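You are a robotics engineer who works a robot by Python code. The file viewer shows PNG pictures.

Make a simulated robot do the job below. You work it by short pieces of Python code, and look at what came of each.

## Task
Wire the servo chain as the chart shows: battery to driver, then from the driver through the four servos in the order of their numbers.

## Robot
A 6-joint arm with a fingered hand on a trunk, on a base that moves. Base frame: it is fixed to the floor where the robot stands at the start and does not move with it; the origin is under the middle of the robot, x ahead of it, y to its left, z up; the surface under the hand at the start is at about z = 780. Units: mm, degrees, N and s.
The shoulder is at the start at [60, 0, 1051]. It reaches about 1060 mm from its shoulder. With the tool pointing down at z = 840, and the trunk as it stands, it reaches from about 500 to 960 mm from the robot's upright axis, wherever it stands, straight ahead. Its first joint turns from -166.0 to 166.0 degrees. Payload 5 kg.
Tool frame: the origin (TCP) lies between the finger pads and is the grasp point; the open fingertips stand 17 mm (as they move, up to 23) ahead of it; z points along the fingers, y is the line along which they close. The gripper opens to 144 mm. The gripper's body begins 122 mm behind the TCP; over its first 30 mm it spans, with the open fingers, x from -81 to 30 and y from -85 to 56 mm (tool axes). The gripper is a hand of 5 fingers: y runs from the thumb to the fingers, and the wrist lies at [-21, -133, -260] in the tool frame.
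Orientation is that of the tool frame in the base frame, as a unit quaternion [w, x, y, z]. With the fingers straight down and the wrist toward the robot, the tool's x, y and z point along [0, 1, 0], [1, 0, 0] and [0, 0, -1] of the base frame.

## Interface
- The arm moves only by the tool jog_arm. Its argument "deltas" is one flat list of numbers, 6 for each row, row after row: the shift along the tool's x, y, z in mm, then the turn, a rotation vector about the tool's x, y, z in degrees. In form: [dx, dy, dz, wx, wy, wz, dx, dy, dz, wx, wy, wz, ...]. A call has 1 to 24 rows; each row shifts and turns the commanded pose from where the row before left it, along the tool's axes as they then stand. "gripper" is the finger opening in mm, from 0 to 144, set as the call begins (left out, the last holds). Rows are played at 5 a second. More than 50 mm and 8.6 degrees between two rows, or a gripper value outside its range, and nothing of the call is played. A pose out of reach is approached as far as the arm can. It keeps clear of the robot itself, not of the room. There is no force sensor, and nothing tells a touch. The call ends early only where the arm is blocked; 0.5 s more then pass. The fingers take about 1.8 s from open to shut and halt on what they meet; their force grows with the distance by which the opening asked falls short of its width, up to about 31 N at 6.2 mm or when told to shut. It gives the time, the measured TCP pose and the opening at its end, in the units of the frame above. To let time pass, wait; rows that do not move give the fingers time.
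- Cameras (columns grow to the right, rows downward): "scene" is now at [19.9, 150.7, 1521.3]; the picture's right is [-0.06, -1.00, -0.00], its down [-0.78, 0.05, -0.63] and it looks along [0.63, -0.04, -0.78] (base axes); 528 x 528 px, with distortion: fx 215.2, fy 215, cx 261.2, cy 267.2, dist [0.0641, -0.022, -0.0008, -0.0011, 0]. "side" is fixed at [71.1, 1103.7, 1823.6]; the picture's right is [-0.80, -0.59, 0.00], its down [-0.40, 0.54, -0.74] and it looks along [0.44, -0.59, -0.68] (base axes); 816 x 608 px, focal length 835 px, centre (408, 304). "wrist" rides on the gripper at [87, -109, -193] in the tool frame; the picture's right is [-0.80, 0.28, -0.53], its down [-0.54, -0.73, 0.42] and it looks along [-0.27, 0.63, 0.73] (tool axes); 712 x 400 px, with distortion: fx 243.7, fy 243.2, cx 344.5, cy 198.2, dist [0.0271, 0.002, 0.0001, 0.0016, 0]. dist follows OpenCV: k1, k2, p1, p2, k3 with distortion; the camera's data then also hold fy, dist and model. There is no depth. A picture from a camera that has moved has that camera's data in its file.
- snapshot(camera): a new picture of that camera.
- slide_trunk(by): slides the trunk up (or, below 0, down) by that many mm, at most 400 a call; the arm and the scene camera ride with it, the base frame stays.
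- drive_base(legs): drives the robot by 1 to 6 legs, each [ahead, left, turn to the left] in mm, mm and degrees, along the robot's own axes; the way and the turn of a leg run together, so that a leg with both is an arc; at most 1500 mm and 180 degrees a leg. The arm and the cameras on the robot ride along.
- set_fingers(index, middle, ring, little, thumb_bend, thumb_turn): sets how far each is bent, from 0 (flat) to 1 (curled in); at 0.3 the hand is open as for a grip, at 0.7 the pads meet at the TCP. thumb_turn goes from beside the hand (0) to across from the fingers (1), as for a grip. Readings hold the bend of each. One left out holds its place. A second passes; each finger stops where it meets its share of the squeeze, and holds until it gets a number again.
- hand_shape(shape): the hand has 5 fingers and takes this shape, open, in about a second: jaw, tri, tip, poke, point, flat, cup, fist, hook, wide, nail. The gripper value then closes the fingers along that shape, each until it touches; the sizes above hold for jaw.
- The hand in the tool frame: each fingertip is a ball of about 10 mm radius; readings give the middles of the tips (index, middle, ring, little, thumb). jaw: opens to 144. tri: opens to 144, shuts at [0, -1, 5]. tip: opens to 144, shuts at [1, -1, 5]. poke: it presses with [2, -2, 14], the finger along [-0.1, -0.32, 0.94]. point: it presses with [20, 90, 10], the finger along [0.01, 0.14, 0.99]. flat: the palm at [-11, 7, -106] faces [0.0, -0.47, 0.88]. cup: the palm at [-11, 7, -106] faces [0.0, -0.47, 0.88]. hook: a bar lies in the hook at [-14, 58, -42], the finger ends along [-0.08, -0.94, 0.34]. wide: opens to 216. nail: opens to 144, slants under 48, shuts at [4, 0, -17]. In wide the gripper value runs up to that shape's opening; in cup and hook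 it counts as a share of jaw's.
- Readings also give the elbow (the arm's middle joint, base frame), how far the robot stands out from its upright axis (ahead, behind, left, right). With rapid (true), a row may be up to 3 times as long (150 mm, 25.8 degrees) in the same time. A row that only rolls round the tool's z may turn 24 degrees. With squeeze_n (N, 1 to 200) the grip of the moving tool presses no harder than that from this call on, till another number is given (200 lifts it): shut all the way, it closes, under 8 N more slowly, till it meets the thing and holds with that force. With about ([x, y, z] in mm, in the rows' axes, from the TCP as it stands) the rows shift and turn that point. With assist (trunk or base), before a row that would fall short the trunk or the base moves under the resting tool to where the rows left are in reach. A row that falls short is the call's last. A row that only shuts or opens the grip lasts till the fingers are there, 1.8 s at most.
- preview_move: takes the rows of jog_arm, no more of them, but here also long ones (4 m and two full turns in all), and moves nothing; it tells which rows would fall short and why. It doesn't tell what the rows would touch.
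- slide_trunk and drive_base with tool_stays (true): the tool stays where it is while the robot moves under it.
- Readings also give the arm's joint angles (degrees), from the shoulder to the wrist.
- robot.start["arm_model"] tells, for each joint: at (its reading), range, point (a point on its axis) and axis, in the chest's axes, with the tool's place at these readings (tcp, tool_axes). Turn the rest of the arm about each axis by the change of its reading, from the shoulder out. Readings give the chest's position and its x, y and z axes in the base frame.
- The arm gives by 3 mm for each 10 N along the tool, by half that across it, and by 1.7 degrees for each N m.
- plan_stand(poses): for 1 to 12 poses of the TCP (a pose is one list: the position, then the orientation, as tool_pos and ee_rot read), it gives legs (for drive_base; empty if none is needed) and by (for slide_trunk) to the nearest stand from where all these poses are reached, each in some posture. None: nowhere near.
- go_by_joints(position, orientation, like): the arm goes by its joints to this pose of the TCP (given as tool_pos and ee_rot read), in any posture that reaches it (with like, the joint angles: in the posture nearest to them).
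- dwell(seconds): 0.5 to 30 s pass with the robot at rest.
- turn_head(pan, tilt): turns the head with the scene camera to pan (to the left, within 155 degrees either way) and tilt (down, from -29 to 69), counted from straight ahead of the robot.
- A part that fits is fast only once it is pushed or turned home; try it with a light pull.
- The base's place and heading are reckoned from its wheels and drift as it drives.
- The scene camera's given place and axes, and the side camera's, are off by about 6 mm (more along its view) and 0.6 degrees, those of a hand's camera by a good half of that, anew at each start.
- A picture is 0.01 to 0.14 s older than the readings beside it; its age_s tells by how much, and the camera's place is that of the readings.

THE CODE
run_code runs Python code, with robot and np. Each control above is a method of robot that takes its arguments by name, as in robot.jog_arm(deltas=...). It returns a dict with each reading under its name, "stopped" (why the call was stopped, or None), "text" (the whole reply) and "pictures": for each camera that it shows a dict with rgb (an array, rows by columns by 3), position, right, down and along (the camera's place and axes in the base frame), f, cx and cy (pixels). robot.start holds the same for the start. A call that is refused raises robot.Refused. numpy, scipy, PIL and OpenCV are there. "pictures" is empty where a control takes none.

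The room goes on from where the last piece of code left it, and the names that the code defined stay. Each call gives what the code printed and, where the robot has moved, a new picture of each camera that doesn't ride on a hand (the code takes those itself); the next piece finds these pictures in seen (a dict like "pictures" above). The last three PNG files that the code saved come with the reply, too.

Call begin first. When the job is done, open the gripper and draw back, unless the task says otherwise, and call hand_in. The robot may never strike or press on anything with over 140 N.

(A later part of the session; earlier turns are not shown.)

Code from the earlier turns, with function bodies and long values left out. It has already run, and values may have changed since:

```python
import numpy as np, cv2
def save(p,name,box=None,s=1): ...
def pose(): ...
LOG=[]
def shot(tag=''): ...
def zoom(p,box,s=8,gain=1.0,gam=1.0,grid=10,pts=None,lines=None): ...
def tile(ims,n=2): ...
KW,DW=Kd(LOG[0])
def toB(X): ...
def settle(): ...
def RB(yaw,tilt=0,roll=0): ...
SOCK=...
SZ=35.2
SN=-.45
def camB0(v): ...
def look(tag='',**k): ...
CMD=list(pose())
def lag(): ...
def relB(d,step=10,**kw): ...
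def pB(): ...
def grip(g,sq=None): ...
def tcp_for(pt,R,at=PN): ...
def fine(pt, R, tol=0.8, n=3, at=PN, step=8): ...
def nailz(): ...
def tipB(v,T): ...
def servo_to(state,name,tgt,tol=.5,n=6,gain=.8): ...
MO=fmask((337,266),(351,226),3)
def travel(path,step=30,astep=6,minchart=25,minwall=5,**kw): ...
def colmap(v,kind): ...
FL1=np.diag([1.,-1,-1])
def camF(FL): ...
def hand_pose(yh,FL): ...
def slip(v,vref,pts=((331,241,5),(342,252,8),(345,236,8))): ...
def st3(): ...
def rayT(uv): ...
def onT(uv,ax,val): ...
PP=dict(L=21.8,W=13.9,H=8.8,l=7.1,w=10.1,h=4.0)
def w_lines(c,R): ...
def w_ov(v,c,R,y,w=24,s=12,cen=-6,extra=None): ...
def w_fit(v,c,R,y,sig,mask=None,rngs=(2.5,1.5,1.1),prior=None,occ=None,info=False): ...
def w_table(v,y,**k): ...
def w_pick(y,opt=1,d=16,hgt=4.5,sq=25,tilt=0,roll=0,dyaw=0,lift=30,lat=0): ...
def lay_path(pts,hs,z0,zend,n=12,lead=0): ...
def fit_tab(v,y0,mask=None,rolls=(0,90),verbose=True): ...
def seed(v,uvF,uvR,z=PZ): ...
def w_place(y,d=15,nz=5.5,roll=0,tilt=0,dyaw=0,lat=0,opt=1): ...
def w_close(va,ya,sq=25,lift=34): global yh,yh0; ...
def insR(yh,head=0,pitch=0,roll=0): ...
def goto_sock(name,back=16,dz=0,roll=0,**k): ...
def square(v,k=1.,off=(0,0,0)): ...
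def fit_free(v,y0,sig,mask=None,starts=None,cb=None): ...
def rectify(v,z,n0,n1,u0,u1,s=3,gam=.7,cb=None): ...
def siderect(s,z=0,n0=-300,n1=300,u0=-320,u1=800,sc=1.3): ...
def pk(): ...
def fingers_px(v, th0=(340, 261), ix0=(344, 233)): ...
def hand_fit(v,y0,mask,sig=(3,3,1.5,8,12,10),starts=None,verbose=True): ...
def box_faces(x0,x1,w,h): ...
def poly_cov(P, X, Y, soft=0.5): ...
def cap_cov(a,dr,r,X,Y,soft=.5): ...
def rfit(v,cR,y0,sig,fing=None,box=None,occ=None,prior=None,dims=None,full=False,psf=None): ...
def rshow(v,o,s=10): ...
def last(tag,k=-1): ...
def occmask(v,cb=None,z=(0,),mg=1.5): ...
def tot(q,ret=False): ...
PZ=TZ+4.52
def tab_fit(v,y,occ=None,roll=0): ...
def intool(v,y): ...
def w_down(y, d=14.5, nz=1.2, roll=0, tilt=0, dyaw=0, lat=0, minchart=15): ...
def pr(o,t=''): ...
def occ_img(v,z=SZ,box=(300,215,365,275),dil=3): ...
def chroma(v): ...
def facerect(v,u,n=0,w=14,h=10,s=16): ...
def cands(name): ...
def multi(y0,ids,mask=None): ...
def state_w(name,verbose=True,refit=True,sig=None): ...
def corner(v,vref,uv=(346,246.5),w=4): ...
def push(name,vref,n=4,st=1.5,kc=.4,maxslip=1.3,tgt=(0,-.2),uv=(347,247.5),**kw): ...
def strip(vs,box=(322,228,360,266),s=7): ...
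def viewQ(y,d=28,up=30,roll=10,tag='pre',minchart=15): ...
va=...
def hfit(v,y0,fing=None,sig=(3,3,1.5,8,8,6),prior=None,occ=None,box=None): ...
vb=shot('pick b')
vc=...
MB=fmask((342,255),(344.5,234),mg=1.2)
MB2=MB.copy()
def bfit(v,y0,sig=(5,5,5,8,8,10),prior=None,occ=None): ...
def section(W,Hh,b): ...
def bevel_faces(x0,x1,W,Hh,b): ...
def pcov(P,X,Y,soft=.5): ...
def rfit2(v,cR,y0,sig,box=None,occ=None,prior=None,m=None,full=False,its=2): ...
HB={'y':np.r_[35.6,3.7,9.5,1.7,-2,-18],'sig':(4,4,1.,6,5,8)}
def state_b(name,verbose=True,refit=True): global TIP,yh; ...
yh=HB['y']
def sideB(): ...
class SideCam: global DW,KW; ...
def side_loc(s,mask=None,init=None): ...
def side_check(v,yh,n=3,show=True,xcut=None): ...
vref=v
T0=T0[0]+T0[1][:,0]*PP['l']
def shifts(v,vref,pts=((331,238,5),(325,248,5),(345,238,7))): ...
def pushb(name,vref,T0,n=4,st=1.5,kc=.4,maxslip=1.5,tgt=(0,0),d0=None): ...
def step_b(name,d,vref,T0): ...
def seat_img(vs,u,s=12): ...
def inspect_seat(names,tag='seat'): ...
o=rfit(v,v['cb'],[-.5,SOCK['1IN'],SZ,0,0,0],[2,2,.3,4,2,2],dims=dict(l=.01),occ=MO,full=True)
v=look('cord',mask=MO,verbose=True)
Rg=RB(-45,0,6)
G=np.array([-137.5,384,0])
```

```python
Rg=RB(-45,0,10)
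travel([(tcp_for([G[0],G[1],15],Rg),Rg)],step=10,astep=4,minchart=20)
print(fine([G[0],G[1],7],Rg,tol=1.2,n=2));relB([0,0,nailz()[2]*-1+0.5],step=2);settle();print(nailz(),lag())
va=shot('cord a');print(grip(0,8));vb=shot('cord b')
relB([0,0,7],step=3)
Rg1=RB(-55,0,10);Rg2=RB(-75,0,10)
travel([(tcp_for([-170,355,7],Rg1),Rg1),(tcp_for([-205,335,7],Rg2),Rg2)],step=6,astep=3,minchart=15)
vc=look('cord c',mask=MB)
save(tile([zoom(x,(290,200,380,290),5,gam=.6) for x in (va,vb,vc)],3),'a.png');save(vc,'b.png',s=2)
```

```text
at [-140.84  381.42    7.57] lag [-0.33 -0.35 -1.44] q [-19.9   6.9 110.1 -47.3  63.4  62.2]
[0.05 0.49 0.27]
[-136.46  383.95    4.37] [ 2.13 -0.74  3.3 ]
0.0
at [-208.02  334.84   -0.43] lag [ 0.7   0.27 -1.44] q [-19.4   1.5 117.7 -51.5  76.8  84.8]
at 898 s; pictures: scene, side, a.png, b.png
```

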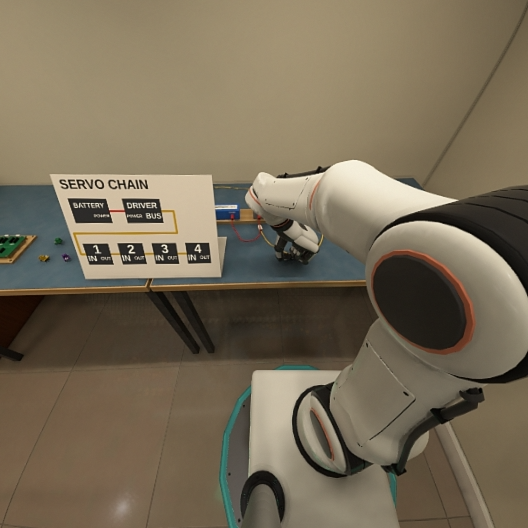

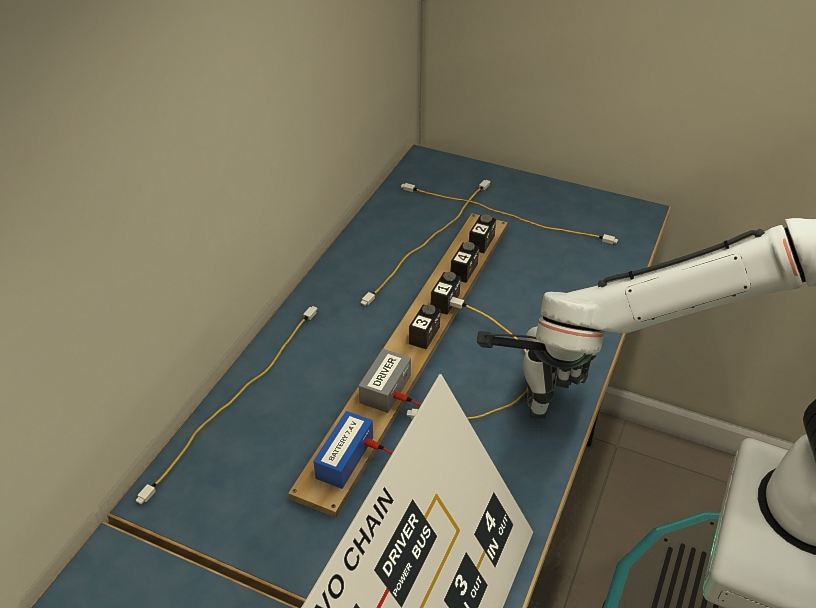

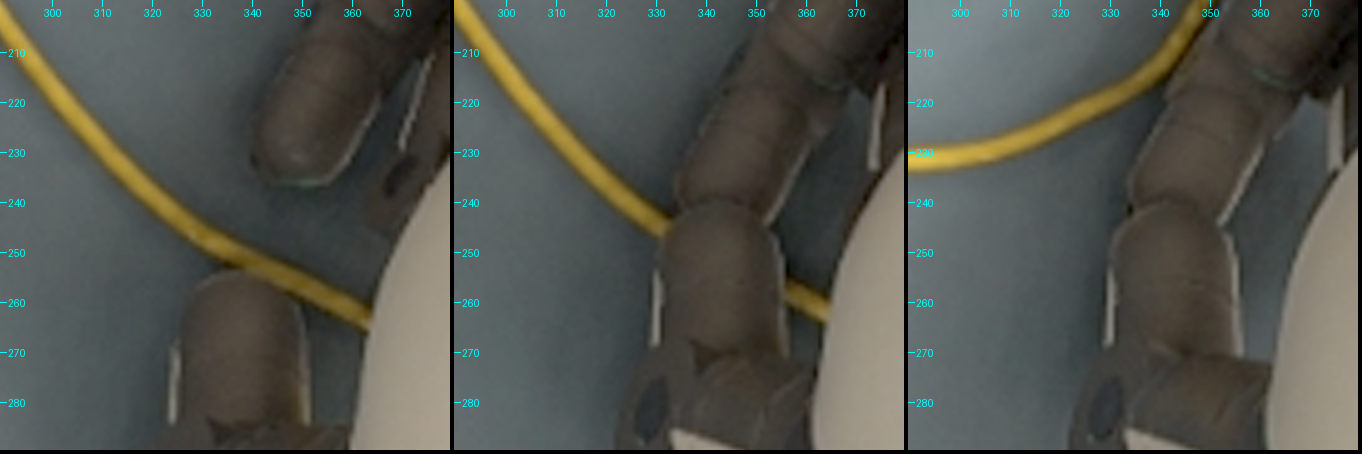

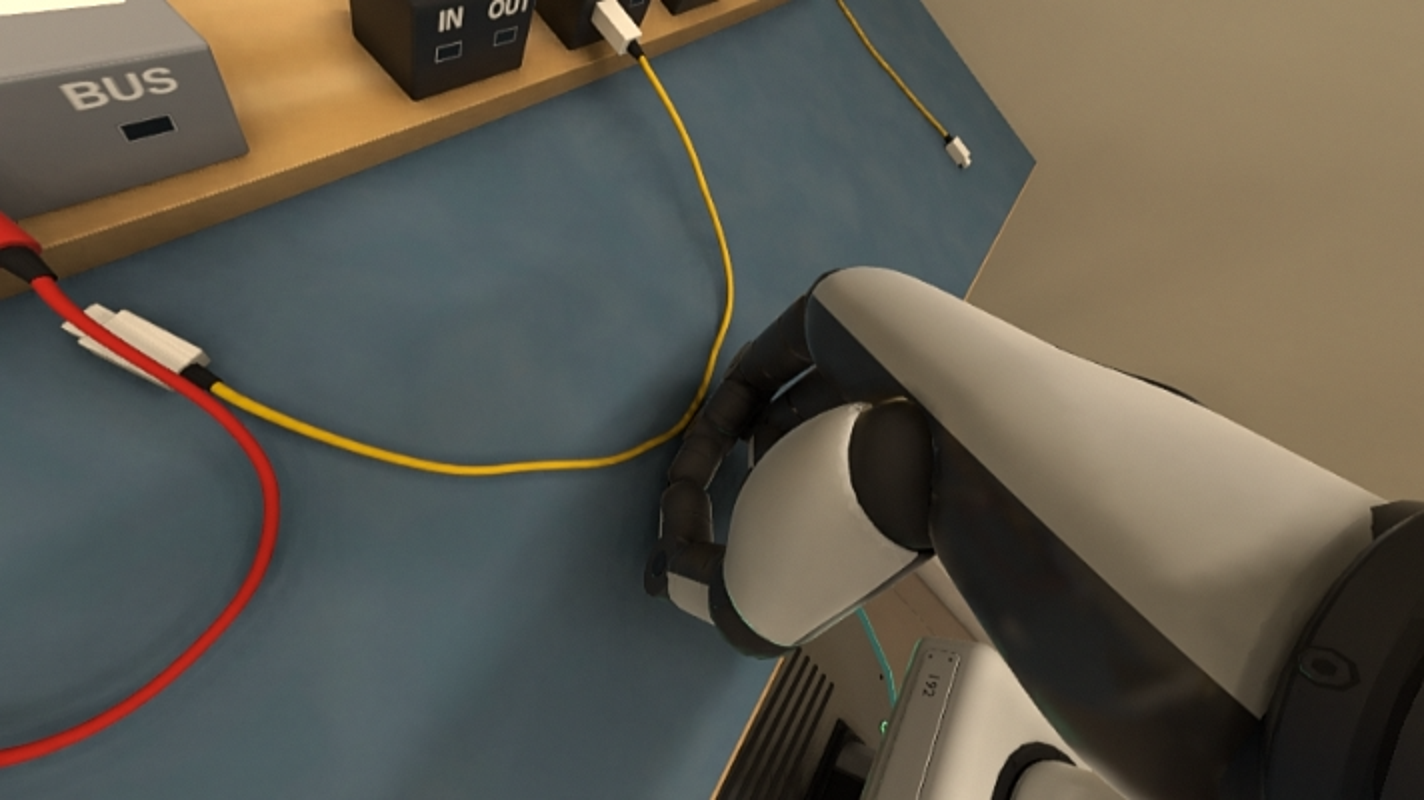

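```python
grip(24);Rg=RB(-38,0,0);G=np.array([-170,347,0.])
travel([(tcp_for([-195,340,20],Rg2),Rg2),(tcp_for([G[0],G[1],12],Rg),Rg)],step=10,astep=4,minchart=20)
def cord_near(v,G,z=0,r=14,col='y'):
    I=v['rgb'].astype(float);m=((I[...,0]+I[...,1])/2-I[...,2]>35)&(I[...,1]>.62*I[...,0])&(I[...,2]<.55*I[...,1])&(MO==0)
    c,R=camB0(v);V,U=np.nonzero(m);n=cv2.undistortPoints(np.c_[U,V].reshape(-1,1,2).astype(float),KW,DW)[:,0];d=np.c_[n,np.ones(len(n))]@R.T;X=c+d*((z-c[2])/d[:,2])[:,None]
    X=X[np.hypot(*(X[:,:2]-G[:2]).T)<r];m_=X.mean(0);dv=np.linalg.svd(X-m_)[2][0];return m_+dv*((np.r_[G[:2],z]-m_)@dv),np.degrees(np.arctan2(dv[1],dv[0]))%180,len(X)
v=shot('cord');G2,hd,n=cord_near(v,G,r=20);print(G2,hd,n)
print(fine([G2[0],G2[1],4],Rg,tol=.9,n=3));relB([0,0,-nailz()[2]-2.5],step=2);settle();print(nailz(),lag())
va=shot('cord a');print(grip(0,8));vb=shot('cord b');print(nailz(),lag())
relB([0,0,6],step=3);relB([-8,-12,0],step=4);settle();vc=shot('cord c')
save(tile([zoom(x,(290,200,380,290),5,gam=.6) for x in (va,vb,vc)],3),'a.png')
```

```text
at [-171.57  342.83    3.67] lag [ 0.31 -0.95 -2.33] q [-20.6  -3.  124.8 -58.8  53.2  71.7]
[-168.2   345.82    0.  ] 56.773943337288486 107
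[-0.47 -0.81  1.18]
[-168.94  346.59   -1.11] [ 0.98  0.59 -0.04]
5.5
[-166.2   346.49   -0.61] [3.73 0.49 0.46]
at 913 s; pictures: scene, side, a.png
```

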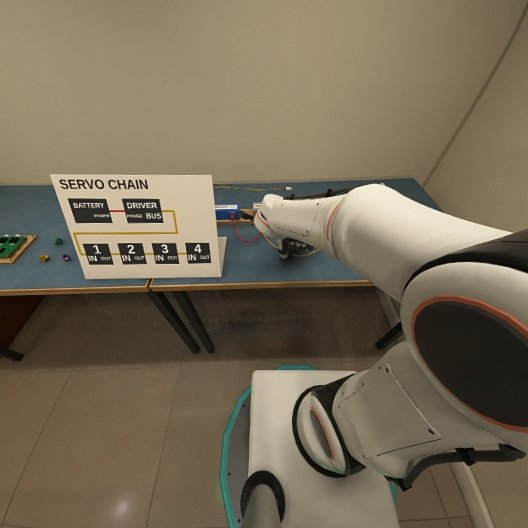

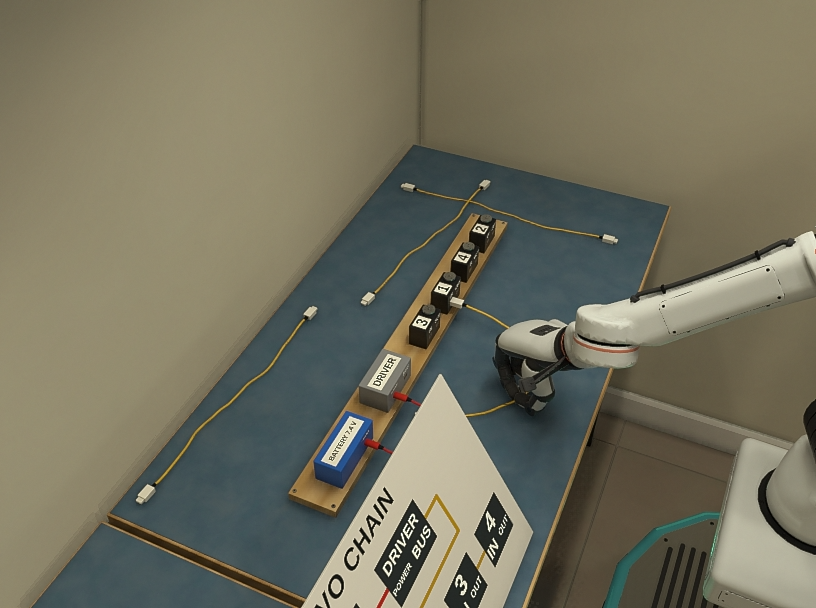

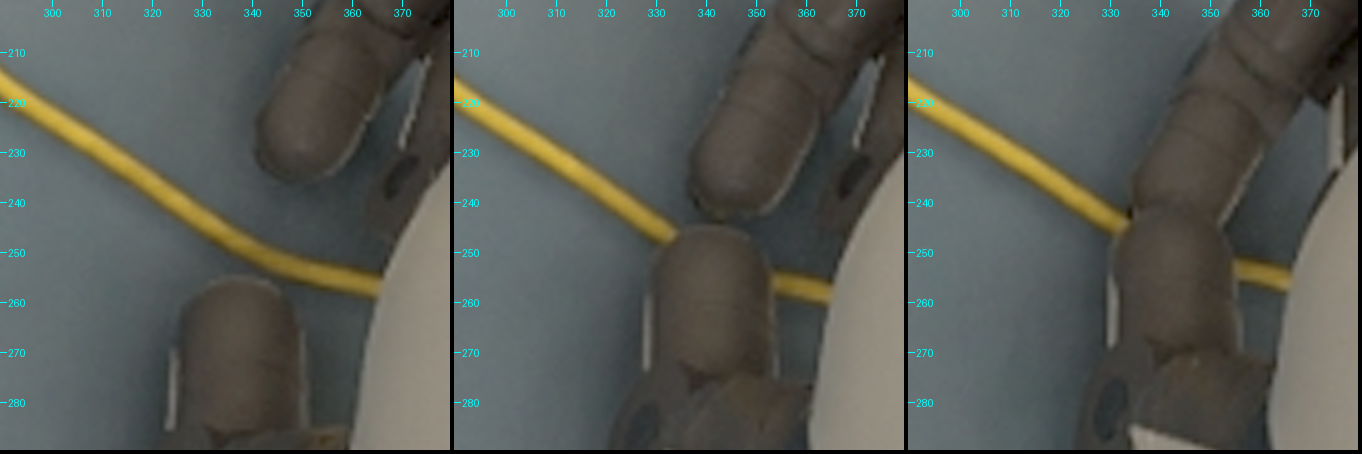

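```python
Rg2=RB(-75,0,0)
travel([(tcp_for([-200,310,6],RB(-55)),RB(-55)),(tcp_for([-225,290,6],Rg2),Rg2)],step=6,astep=3,minchart=15)
vc=look('cord c',mask=MB)
save(vc,'a.png',s=2)
```

```text
at [-227.16  287.18   -2.43] lag [ 1.29 -1.37 -2.43] q [-20.5  -1.1 123.8 -62.8  78.7  91.2]
at 917 s; pictures: scene, side, a.png
```

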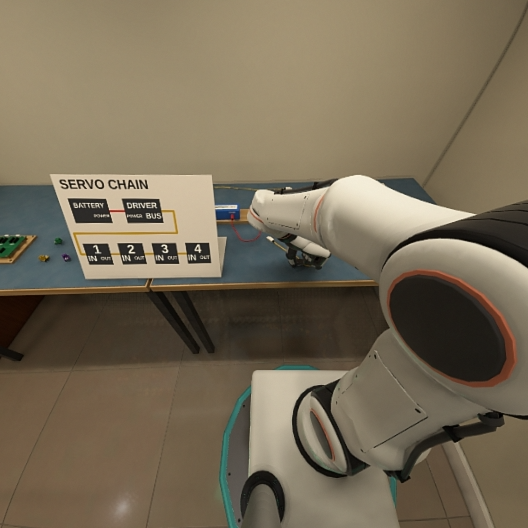

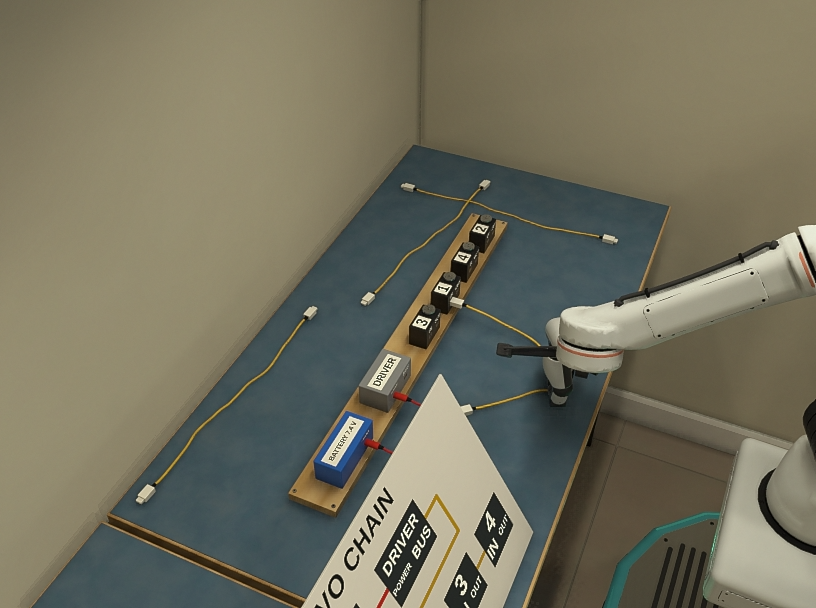

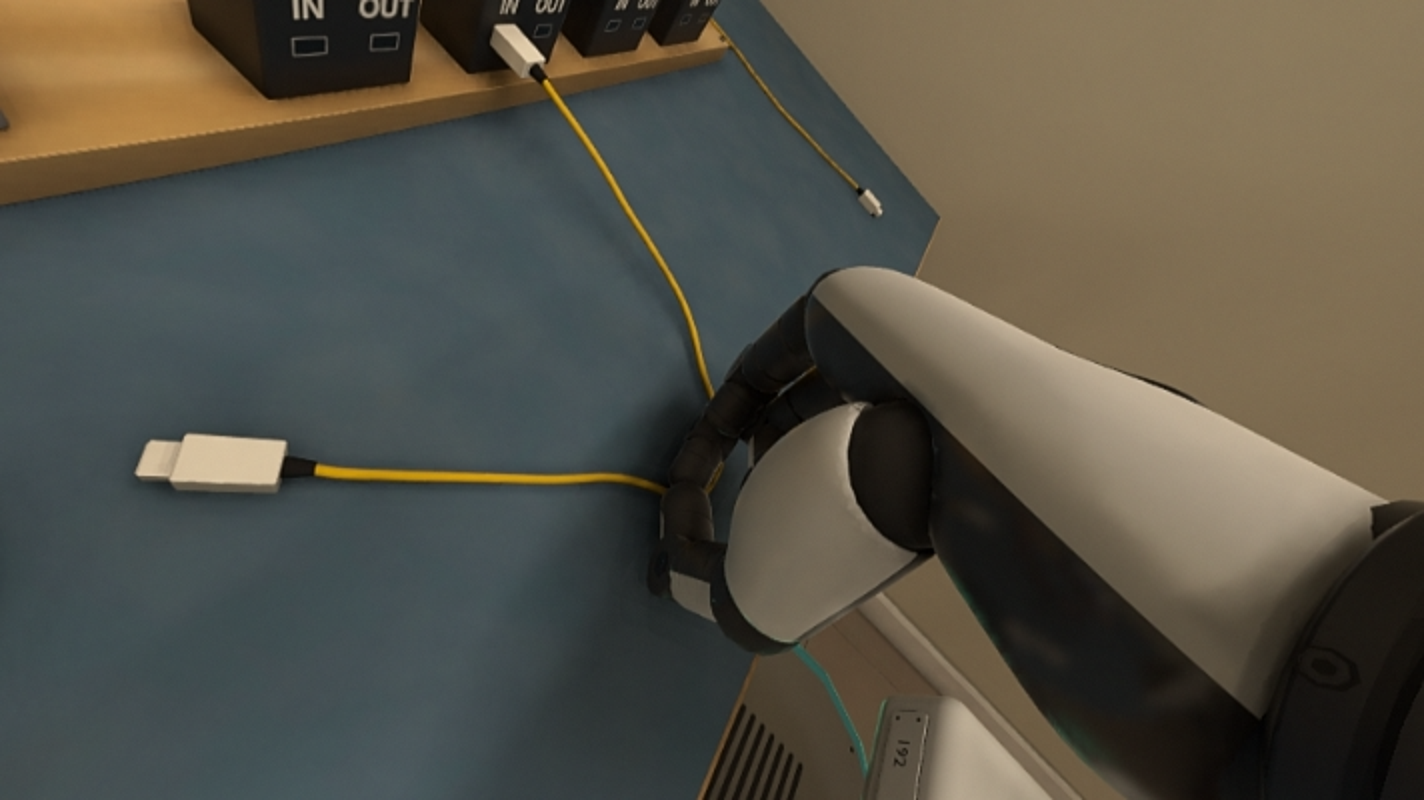

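```python
sd=seed(vc,(89,230),(140,232),PZ+3);print(sd)
relB([0,0,-3],step=3);grip(24);relB([0,0,25],step=8);settle()
v,o=viewQ(np.r_[sd[0],sd[1],PZ,sd[3],0,0],roll=10)
ims=[rshow(v,o,8)]
if abs(o['y'][5])<10 and o['rms']<10:
    va,oa=w_down(o['y'],d=29,nz=1.5,roll=10);ims.append(rshow(va,oa,8))
save(tile(ims,1),'a.png');save(zoom(va,(290,210,370,290),8,gam=.6),'b.png')
```

```text
[np.float64(-99.74384814663485), np.float64(397.1223898118084), 5.72, np.float64(43.26463515436995)]
at [-126.46  371.52   21.27] lag [ 1.11 -0.17 -2.74] q [-18.3   8.1 106.6 -47.1  65.9  60.3]
 roll 0 inl 83 of 99 med 0.11 [-98.93 397.9    2.71  40.25  -0.2   -0.29]
 roll 90 inl 39 of 60 med 0.28 [-97.8  398.06   5.15  38.96   0.14  91.59]
[-98.87 398.     2.72  40.09   0.    -0.02] rms 6.0
at [-122.87  375.63    8.47] lag [ 1.37 -1.73 -3.54] q [-19.1  10.1 106.  -48.   66.4  64.2]
nail [-120.14  379.45    3.48] lag [ 1.86 -1.16  3.78] plug [-99.04 398.5    2.72  40.42] rms 4.6 in tool [32.56  0.75  5.98  0.35  0.29 -9.39]
at 933 s; pictures: scene, side, a.png, b.png
```

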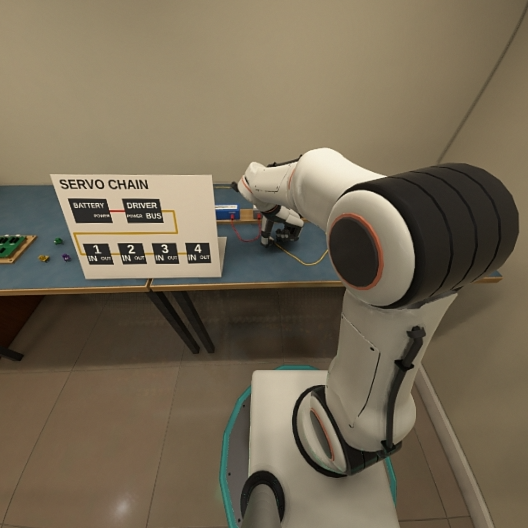

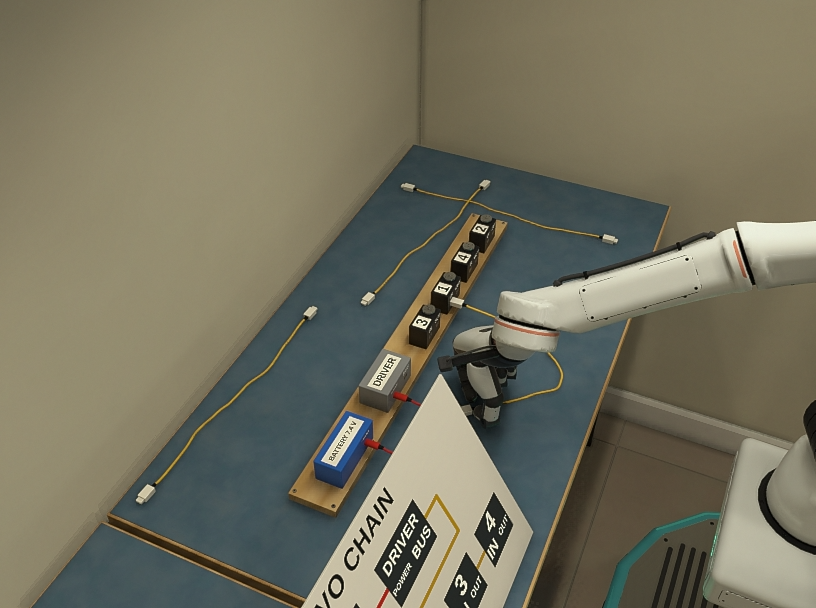

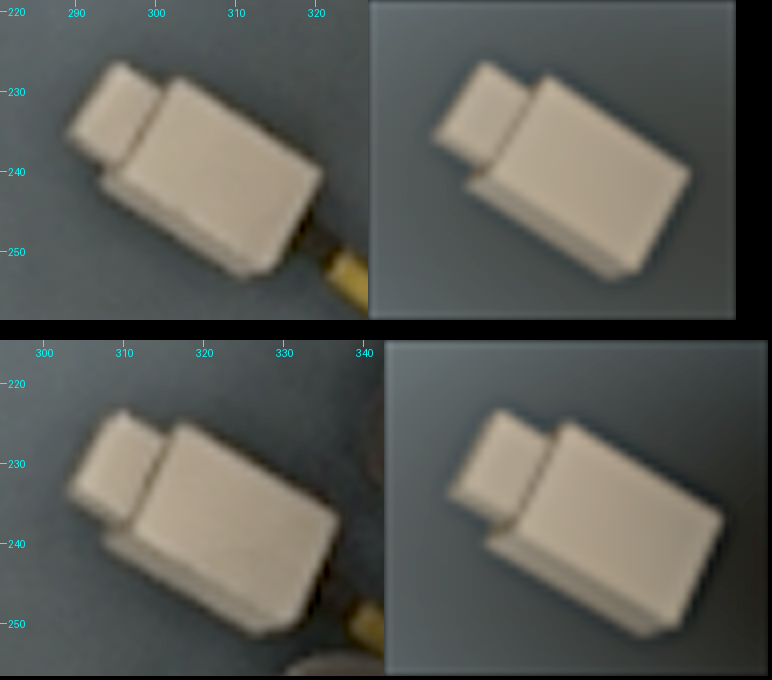

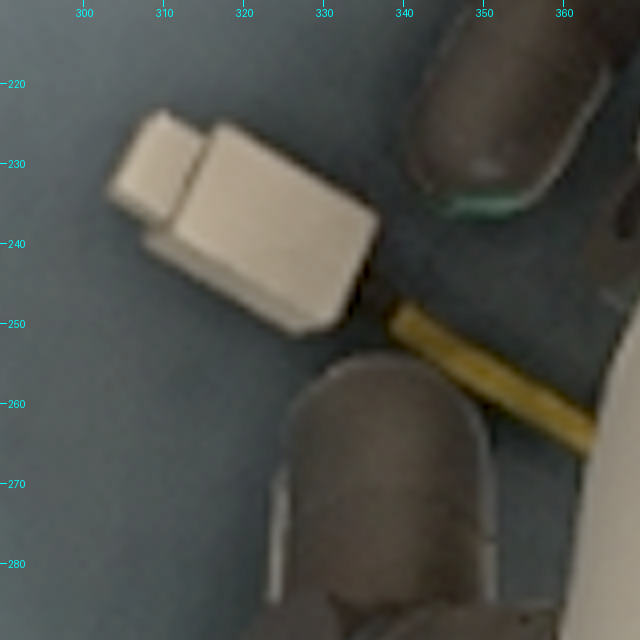

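```python
def b_close(va,oa,lift=34):
    grip(0,8);settle();vb=shot('pick b');y0=intool(vb,oa['y']);y0[0]=max(y0[0],34);ob=bfit(vb,y0);pr(ob,'shut')
    ot=rfit(vb,camB0(vb),np.r_[toB(pose()[0]+pose()[1]@FL1@ob['y'][:3])[:2],oa['y'][2:]],[3,3,.02,8,.1,.1],occ=MB2);zt=intool(vb,ot['y']);print('  if flat on table',zt,'nail',nailz(),lag())
    relB([0,0,lift],step=6);settle();settle();vc=shot('pick c');oc=bfit(vc,ob['y']);pr(oc,'lift')
    return vb,vc,oc,zt
vb,vc,oc,zt=b_close(va,oa)
save(tile([zoom(x,(296,216,366,276),6,gam=.6) for x in (vb,vc)],2),'a.png');save(rshow(vc,oc),'b.png')
```

```text
shut [34.6, 2.2, 8.1, 2.7, -0.8, -12.4] rms 4.1 fing [] gap 0.1
  if flat on table [34.4   1.87  7.48  1.99  0.4  -9.86] nail [-121.28  378.78    0.57] [ 0.69 -1.82  0.88]
lift [34.8, 2.5, 7.8, 2.0, -0.9, -16.1] rms 4.5 fing [] gap 0.1
at 938 s; pictures: scene, side, a.png, b.png
```

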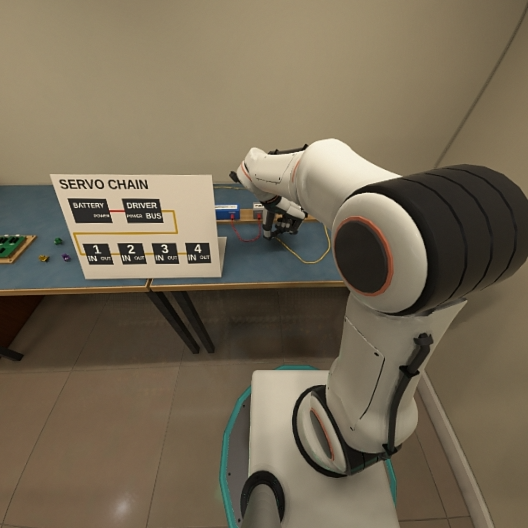

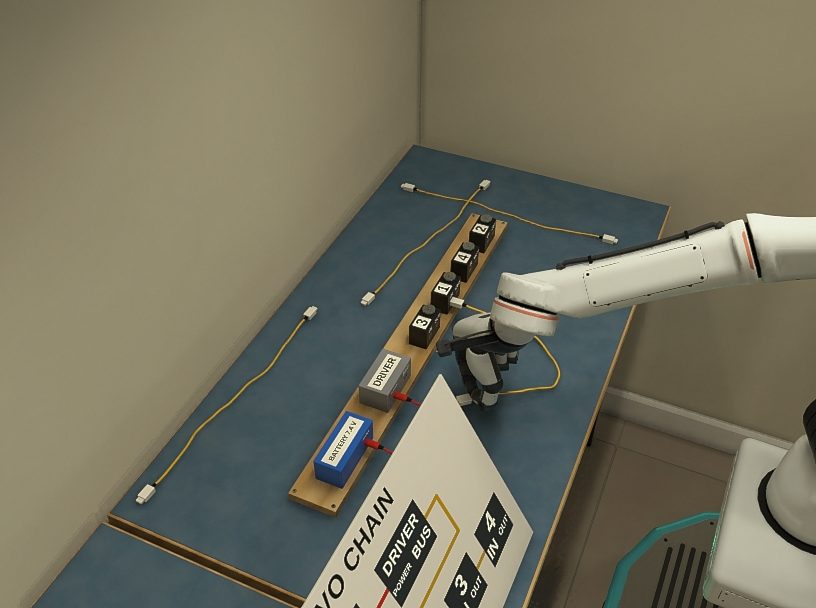

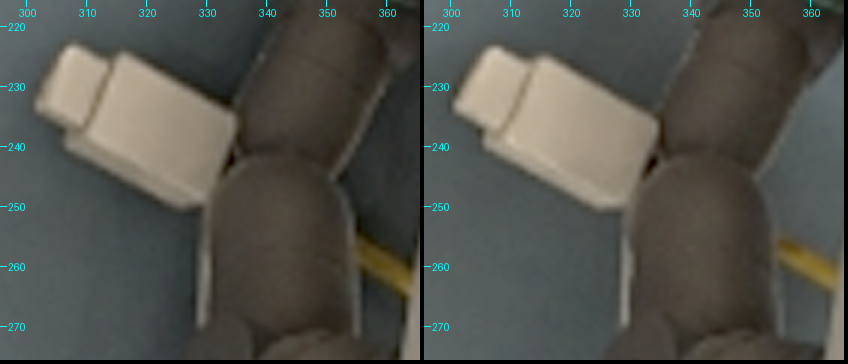

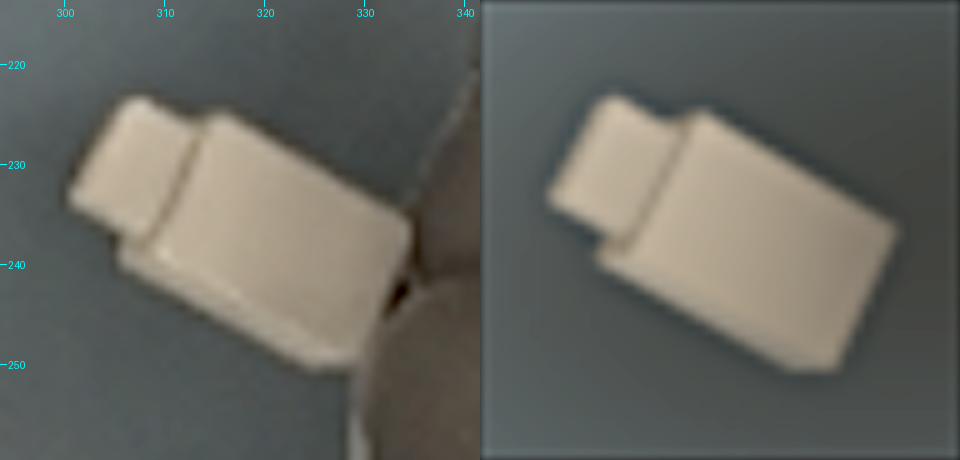

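```python
def align_b(name,y0,z=None,via=None,tgt=(0,0)):
    global yh
    y0=np.array(y0,float)
    if z is not None: y0[:3]=y0[:3]+(y0[:3]-camF(FL1)[0])*(z-y0[2])/(y0[2]-camF(FL1)[0][2])
    HB.update(y=y0.copy(),prior=y0.copy(),sig=(4,4,.15,6,3,8));yh=y0
    if via:travel(via,step=10,astep=4)
    goto_sock(name,22,dz=2)
    v,e=state_b(name);square(v);v1=v
    v,e=servo_to(state_b,name,[-11,0,0],tol=.9,n=2)
    if abs(v['ang']).max()>1.2:square(v)
    HB['prior']=HB['y'].copy();HB['sig']=(3,3,.1,5,1,2)
    v,e=servo_to(state_b,name,[-2,*tgt],tol=.4,gain=.65,n=6)
    F,Rh=hand_pose(v['o']['y'],FL1);return v1,v,F+Rh[:,0]*PP['l']
v1,vref,T0=align_b('BUS',oc['y'],z=7.9)
save(tile([rshow(v1,v1['o'],8),rshow(vref,vref['o'],8)],1),'a.png');save(zoom(vref,(260,200,380,320),6,gam=.6),'b.png')
```

```text
at [-62.38 389.78  28.17] lag [ 2.05  1.66 -1.6 ] q [-17.2  27.6  77.7 -50.1  99.6  80.1]
326 tip [-19.7, -0.3, -0.1] ypr [0.8, -1.3, -0.1] yh [35.0, 2.7, 7.9, 3.1, -2.2, -16.5] tcp [-62.4, 0.1, -7.6] rms 4.2 lag [2.0, 1.7, -1.6]
327 tip [-20.4, -0.9, 0.7] ypr [-0.3, -0.2, -0.2] yh [35.0, 2.7, 7.9, 2.9, -2.1, -16.5] tcp [-63.1, 0.3, -6.0] rms 3.9 lag [0.4, -0.2, -0.9]
328 tip [-11.3, -1.1, -0.6] ypr [-0.3, -0.2, 0.1] yh [34.9, 2.7, 7.9, 2.9, -2.2, -16.3] tcp [-54.0, 0.1, -7.3] rms 4.6 lag [1.2, -1.8, -1.3]
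329 tip [-10.7, 0.8, 0.4] ypr [-0.6, -0.2, -0.1] yh [34.9, 2.6, 7.9, 2.8, -2.1, -16.3] tcp [-53.3, 2.1, -6.3] rms 5.5 lag [-0.1, 0.1, -0.7]
330 tip [-10.7, 0.7, 0.6] ypr [-0.5, -0.4, -0.1] yh [34.9, 2.7, 7.9, 2.9, -2.2, -16.3] tcp [-53.3, 2.1, -6.2] rms 5.8 lag [-0.1, 0.1, -0.6]
331 tip [-2.6, 1.1, -0.2] ypr [-0.5, -0.0, -0.4] yh [34.7, 2.6, 7.9, 2.6, -2.1, -16.8] tcp [-45.1, 2.3, -6.9] rms 5.6 lag [-0.4, 0.9, -0.7]
332 tip [-1.9, 0.1, -0.1] ypr [0.5, -0.3, -0.4] yh [34.8, 3.0, 7.9, 3.7, -2.0, -16.7] tcp [-44.5, 0.9, -6.9] rms 5.4 lag [1.0, 0.1, -1.8]
at 950 s; pictures: scene, side, a.png, b.png
```

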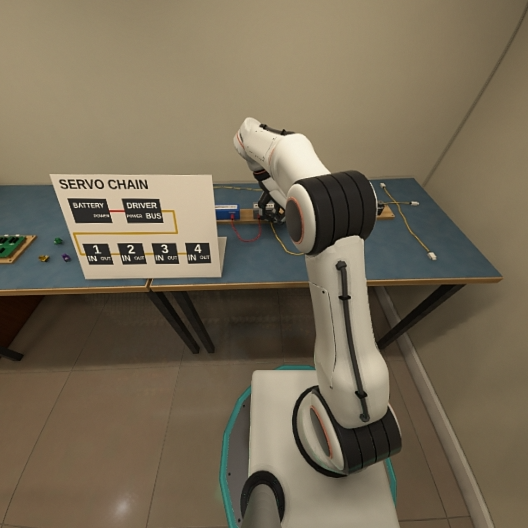

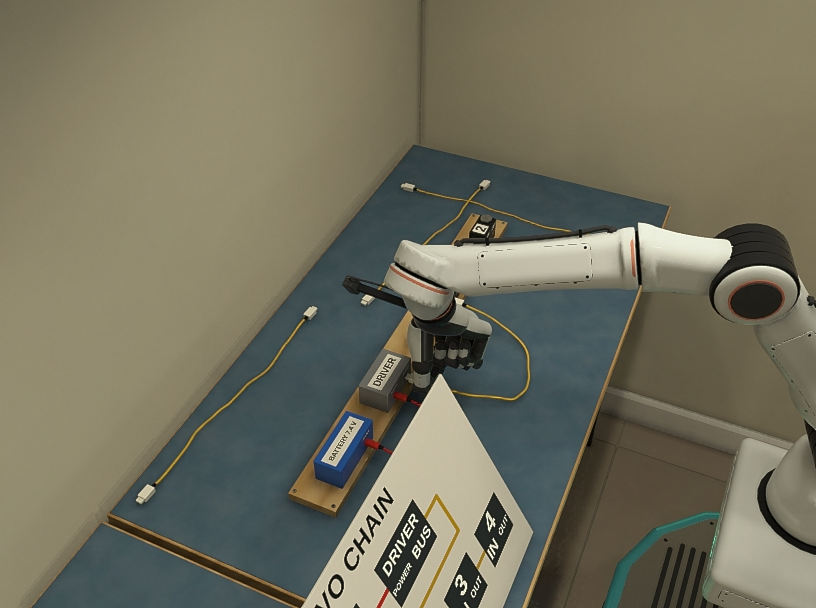

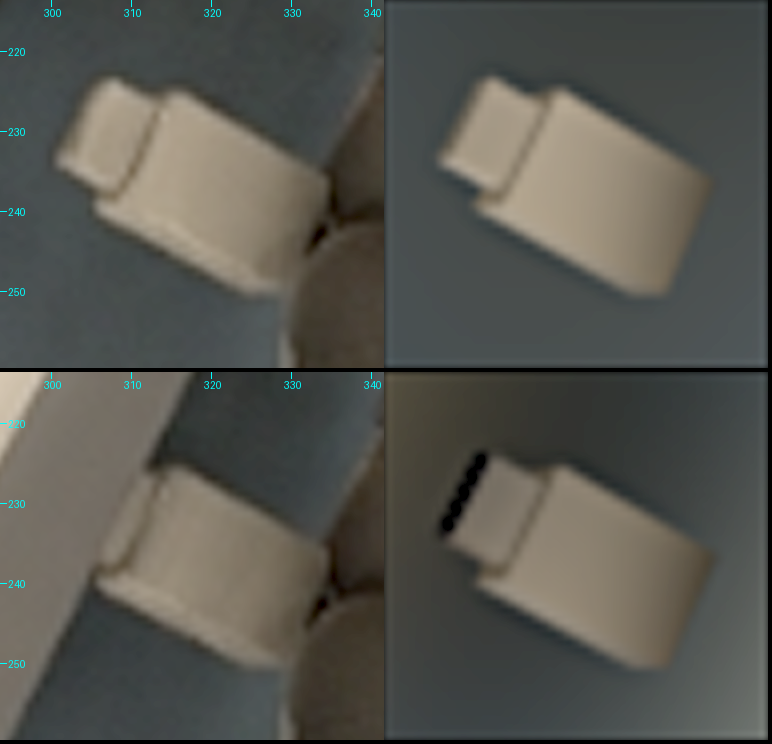

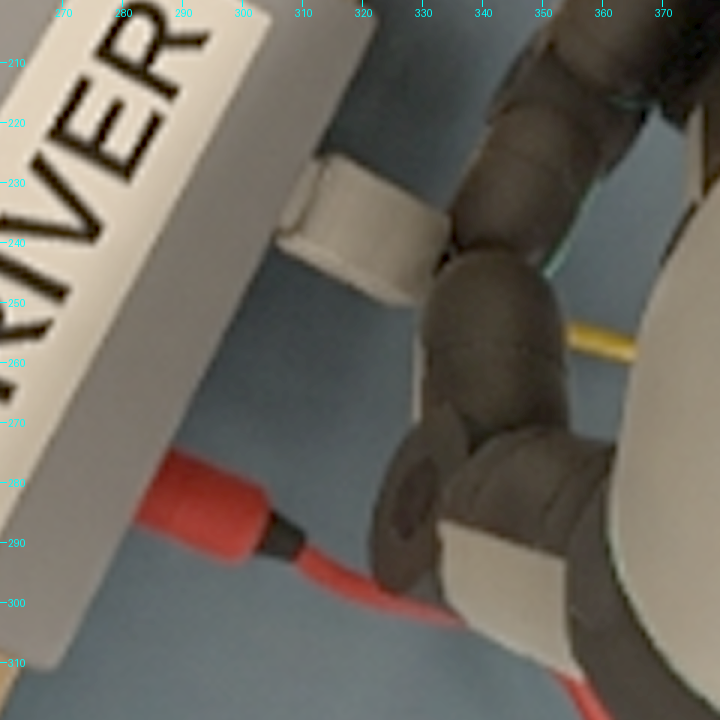

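```python
vs=pushb('BUS',vref,T0,7,maxslip=1.5)
save(tile([zoom(x,(296,216,356,266),6,gam=.6,gain=1.2) for x in [vref]+vs],4),'a.png');save(seat_img(vs,SOCK['BUS'],8),'b.png')
```

```text
333 rigid tip [-1.  -0.1 -0. ] shift [[-0.1, -0.1], [0.0, 0.0], [0.1, 0.0]] slip -0.1 depth -0.9 lag [-0.3  0.3 -1.2]
334 rigid tip [ 0.2  0.4 -0.3] shift [[0.3, -0.2], [0.1, -0.1], [0.0, -0.0]] slip 0.1 depth 0.1 lag [ 0.1  0.3 -1.6]
335 rigid tip [ 0.8  0.4 -0.7] shift [[0.4, -0.0], [0.3, 0.0], [0.0, 0.0]] slip 0.3 depth 0.5 lag [-0.6  1.2 -2.8]
336 rigid tip [ 1.4  0.4 -0.2] shift [[0.4, 0.4], [0.4, 0.2], [0.1, 0.1]] slip 0.5 depth 0.9 lag [-2.1  0.7 -0.6]
337 rigid tip [ 3.1  0.2 -0.4] shift [[0.5, 0.4], [-0.2, 0.0], [-0.0, 0.2]] slip 0.2 depth 2.9 lag [-2.   0.9 -2.1]
338 rigid tip [ 3.9 -1.   0.1] shift [[0.7, 1.2], [0.2, 0.8], [-0.0, 0.3]] slip 0.8 depth 3.1 lag [-2.9 -0.2 -1.5]
339 rigid tip [ 6.3 -0.4  0.6] shift [[0.4, 0.9], [-0.4, 0.5], [-0.0, 0.3]] slip 0.3 depth 6.0 lag [-0.2 -0.8 -1.3]
at 957 s; pictures: scene, side, a.png, b.png
```

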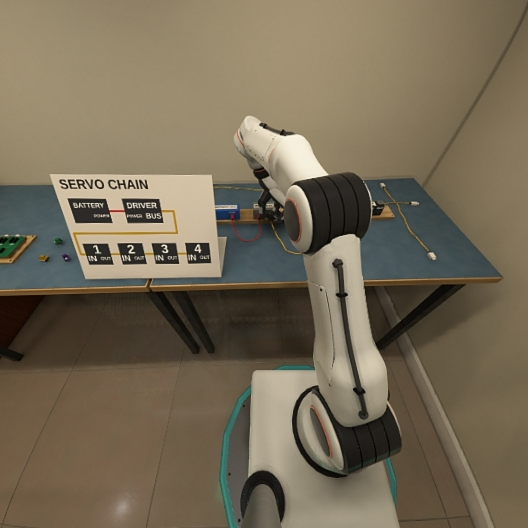

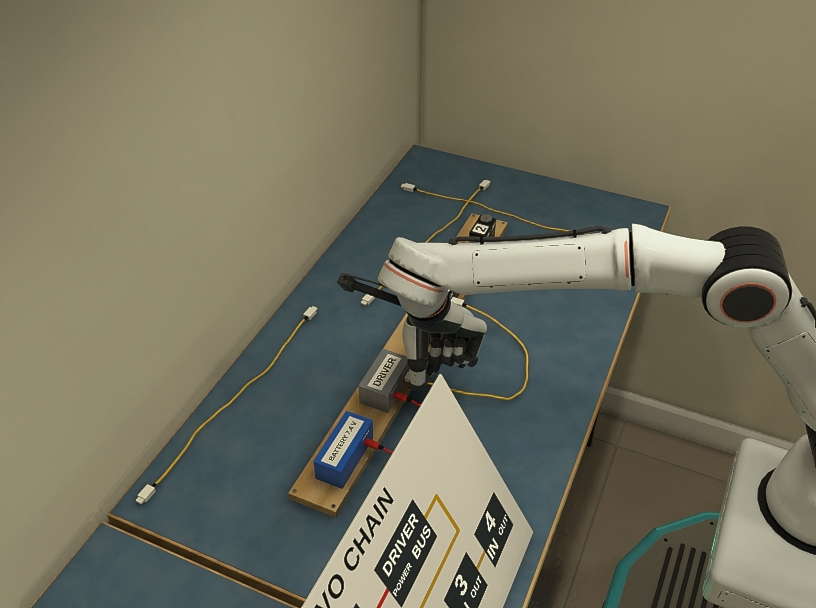

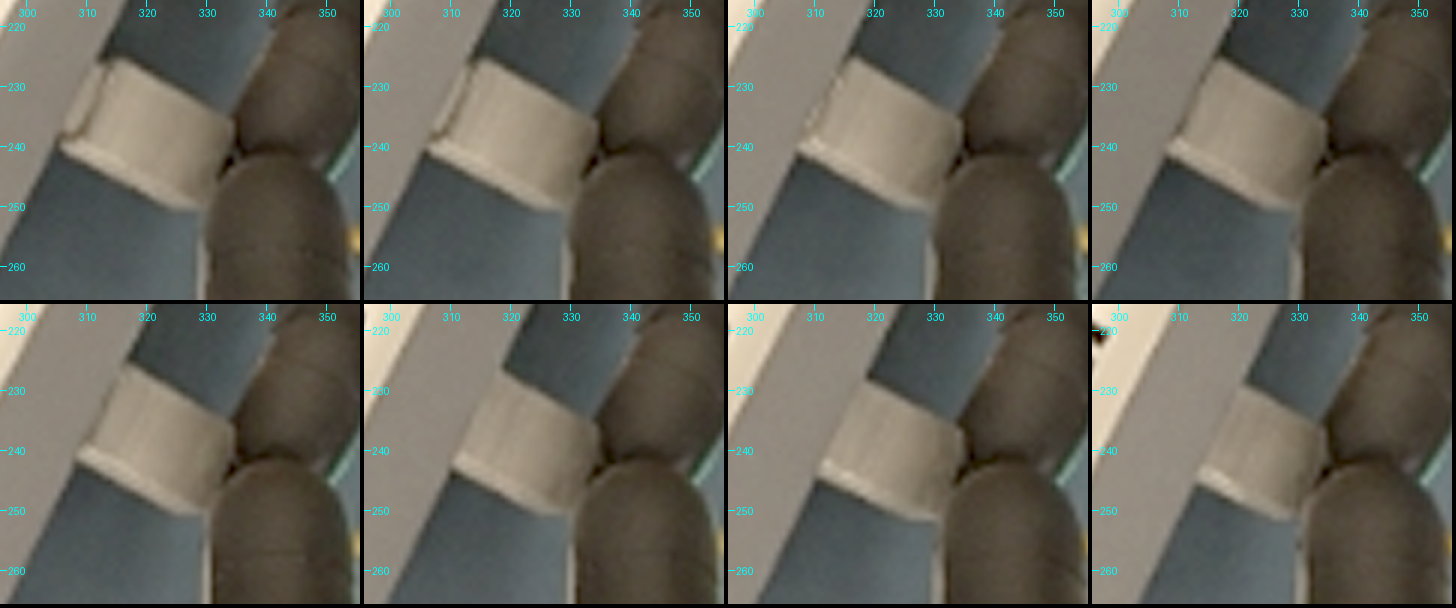

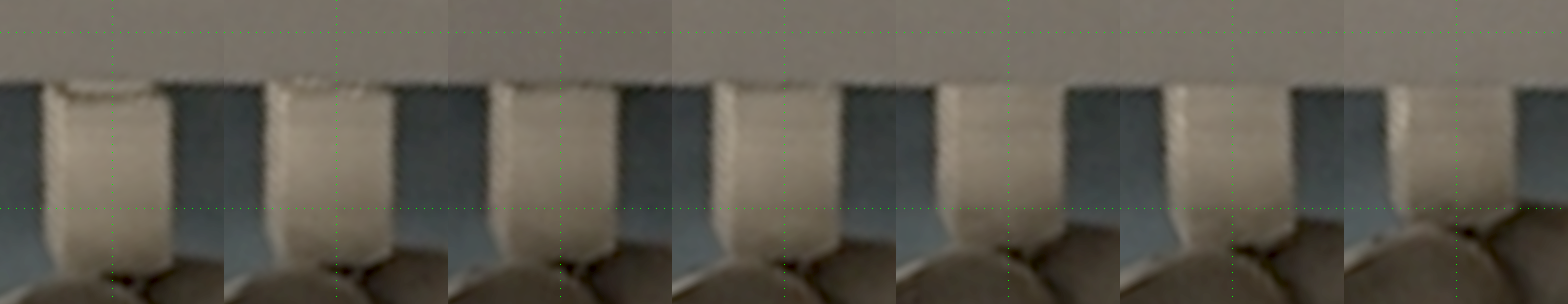

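```python
def finish_b(name,vref,T0,og=22):
    vs=[];e=tipB(LOG[-1],T0)-[SN,SOCK[name],SZ]
    for k in range(6):
        v,e,sl=step_b(name,[1.5,-.3*e[1],-.3*(e[2]-.2)],vref,T0)
        if e[0]>8.6 or lag()[0]<-5:break
    vs.append(v);e1=e[0]
    for k in range(4):
        v,e,sl=step_b(name,[-2.5,0,0],vref,T0)
        if e[0]<e1-3:break
    vs.append(v)
    for k in range(6):
        v,e,sl=step_b(name,[2.,-.3*e[1],-.3*(e[2]-.2)],vref,T0)
        if e[0]>e1-.5 or lag()[0]<-5:break
    vs.append(v);relB([-3,0,0],step=2);settle();grip(og);relB([-4,0,25],step=5);settle();vs.append(look(name,mask=MO));return vs
vs=finish_b('BUS',vref,T0)
save(seat_img(vs,SOCK['BUS'],10),'a.png')
v=inspect_seat(['BUS'])
save(np.hstack([seat_img([v],SOCK[n],12) for n in('BAT','DPOW','BUS')]),'b.png');save(v,'c.png',s=2)
```

```text
340 rigid tip [ 7.4 -0.   0.2] shift [[-3.1, 3.7], [-0.4, 0.5], [-0.0, 0.3]] slip -0.4 depth 7.8 lag [-1.8 -0.5 -1.5]
341 rigid tip [ 7.9 -0.2  0.2] shift [[-2.6, 3.3], [0.0, 0.7], [0.0, 0.2]] slip -0.1 depth 8.0 lag [-2.8 -0.6 -1.6]
342 rigid tip [ 8.5 -0.2 -0.2] shift [[-2.6, 3.5], [0.5, 1.0], [0.1, 0.2]] slip 0.2 depth 8.2 lag [-2.9 -0.5 -1.9]
343 rigid tip [ 9.  -0.1  0.3] shift [[-1.9, 3.9], [1.0, 1.0], [0.5, -0.2]] slip 0.8 depth 8.3 lag [-3.8 -0.3 -1.5]
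344 rigid tip [ 8.6 -0.1  0.6] shift [[-2.4, 4.1], [0.7, 1.1], [0.1, 0.2]] slip 0.5 depth 8.1 lag [-2.1 -0.3  0.6]
345 rigid tip [ 7.9 -0.1  0.4] shift [[-2.8, 4.0], [0.2, 0.9], [-0.0, 0.3]] slip 0.1 depth 7.8 lag [-0.3  0.2 -0.9]
346 rigid tip [ 6.8 -0.1  0.2] shift [[0.2, 0.8], [-0.7, 0.5], [-0.3, 0.4]] slip 0.1 depth 6.7 lag [ 0.2  0.1 -0.7]
347 rigid tip [ 5.7 -0.5 -0.3] shift [[-0.3, 0.3], [-1.8, 0.0], [-0.2, 0.3]] slip -0.8 depth 6.5 lag [ 2.2 -0.7 -0.9]
348 rigid tip [ 5.9 -0.5  0.2] shift [[-0.2, 0.5], [-1.5, 0.2], [-0.3, 0.4]] slip -0.5 depth 6.4 lag [-0.2 -1.  -1.3]
349 rigid tip [ 6.9 -0.5  0.5] shift [[0.4, 1.1], [0.0, 1.0], [-0.2, 0.3]] slip 0.6 depth 6.3 lag [-1.1 -0.2 -1.1]
350 rigid tip [ 8.  -0.   0.5] shift [[1.0, 1.8], [0.9, 1.2], [0.0, 0.3]] slip 1.5 depth 6.5 lag [-0.3  0.1 -0.1]
351 rigid tip [ 8.9 -0.   0.8] shift [[-2.1, 3.8], [0.9, 1.0], [0.2, 0.1]] slip 0.6 depth 8.2 lag [-2.4 -0.8  0.3]
at [ 36.31 326.44  97.17] lag [ 1.31 -0.96 -2.83] q [ -2.6  27.9  68.8 -14.2  66.3 -26.4]
loc 1088 med 0.38 [0.68, -0.41, -0.85, -0.04, -0.03, 0.1] tcp [37.22, 325.72, 96.48]
at 981 s; pictures: scene, side, a.png, b.png, c.png
```

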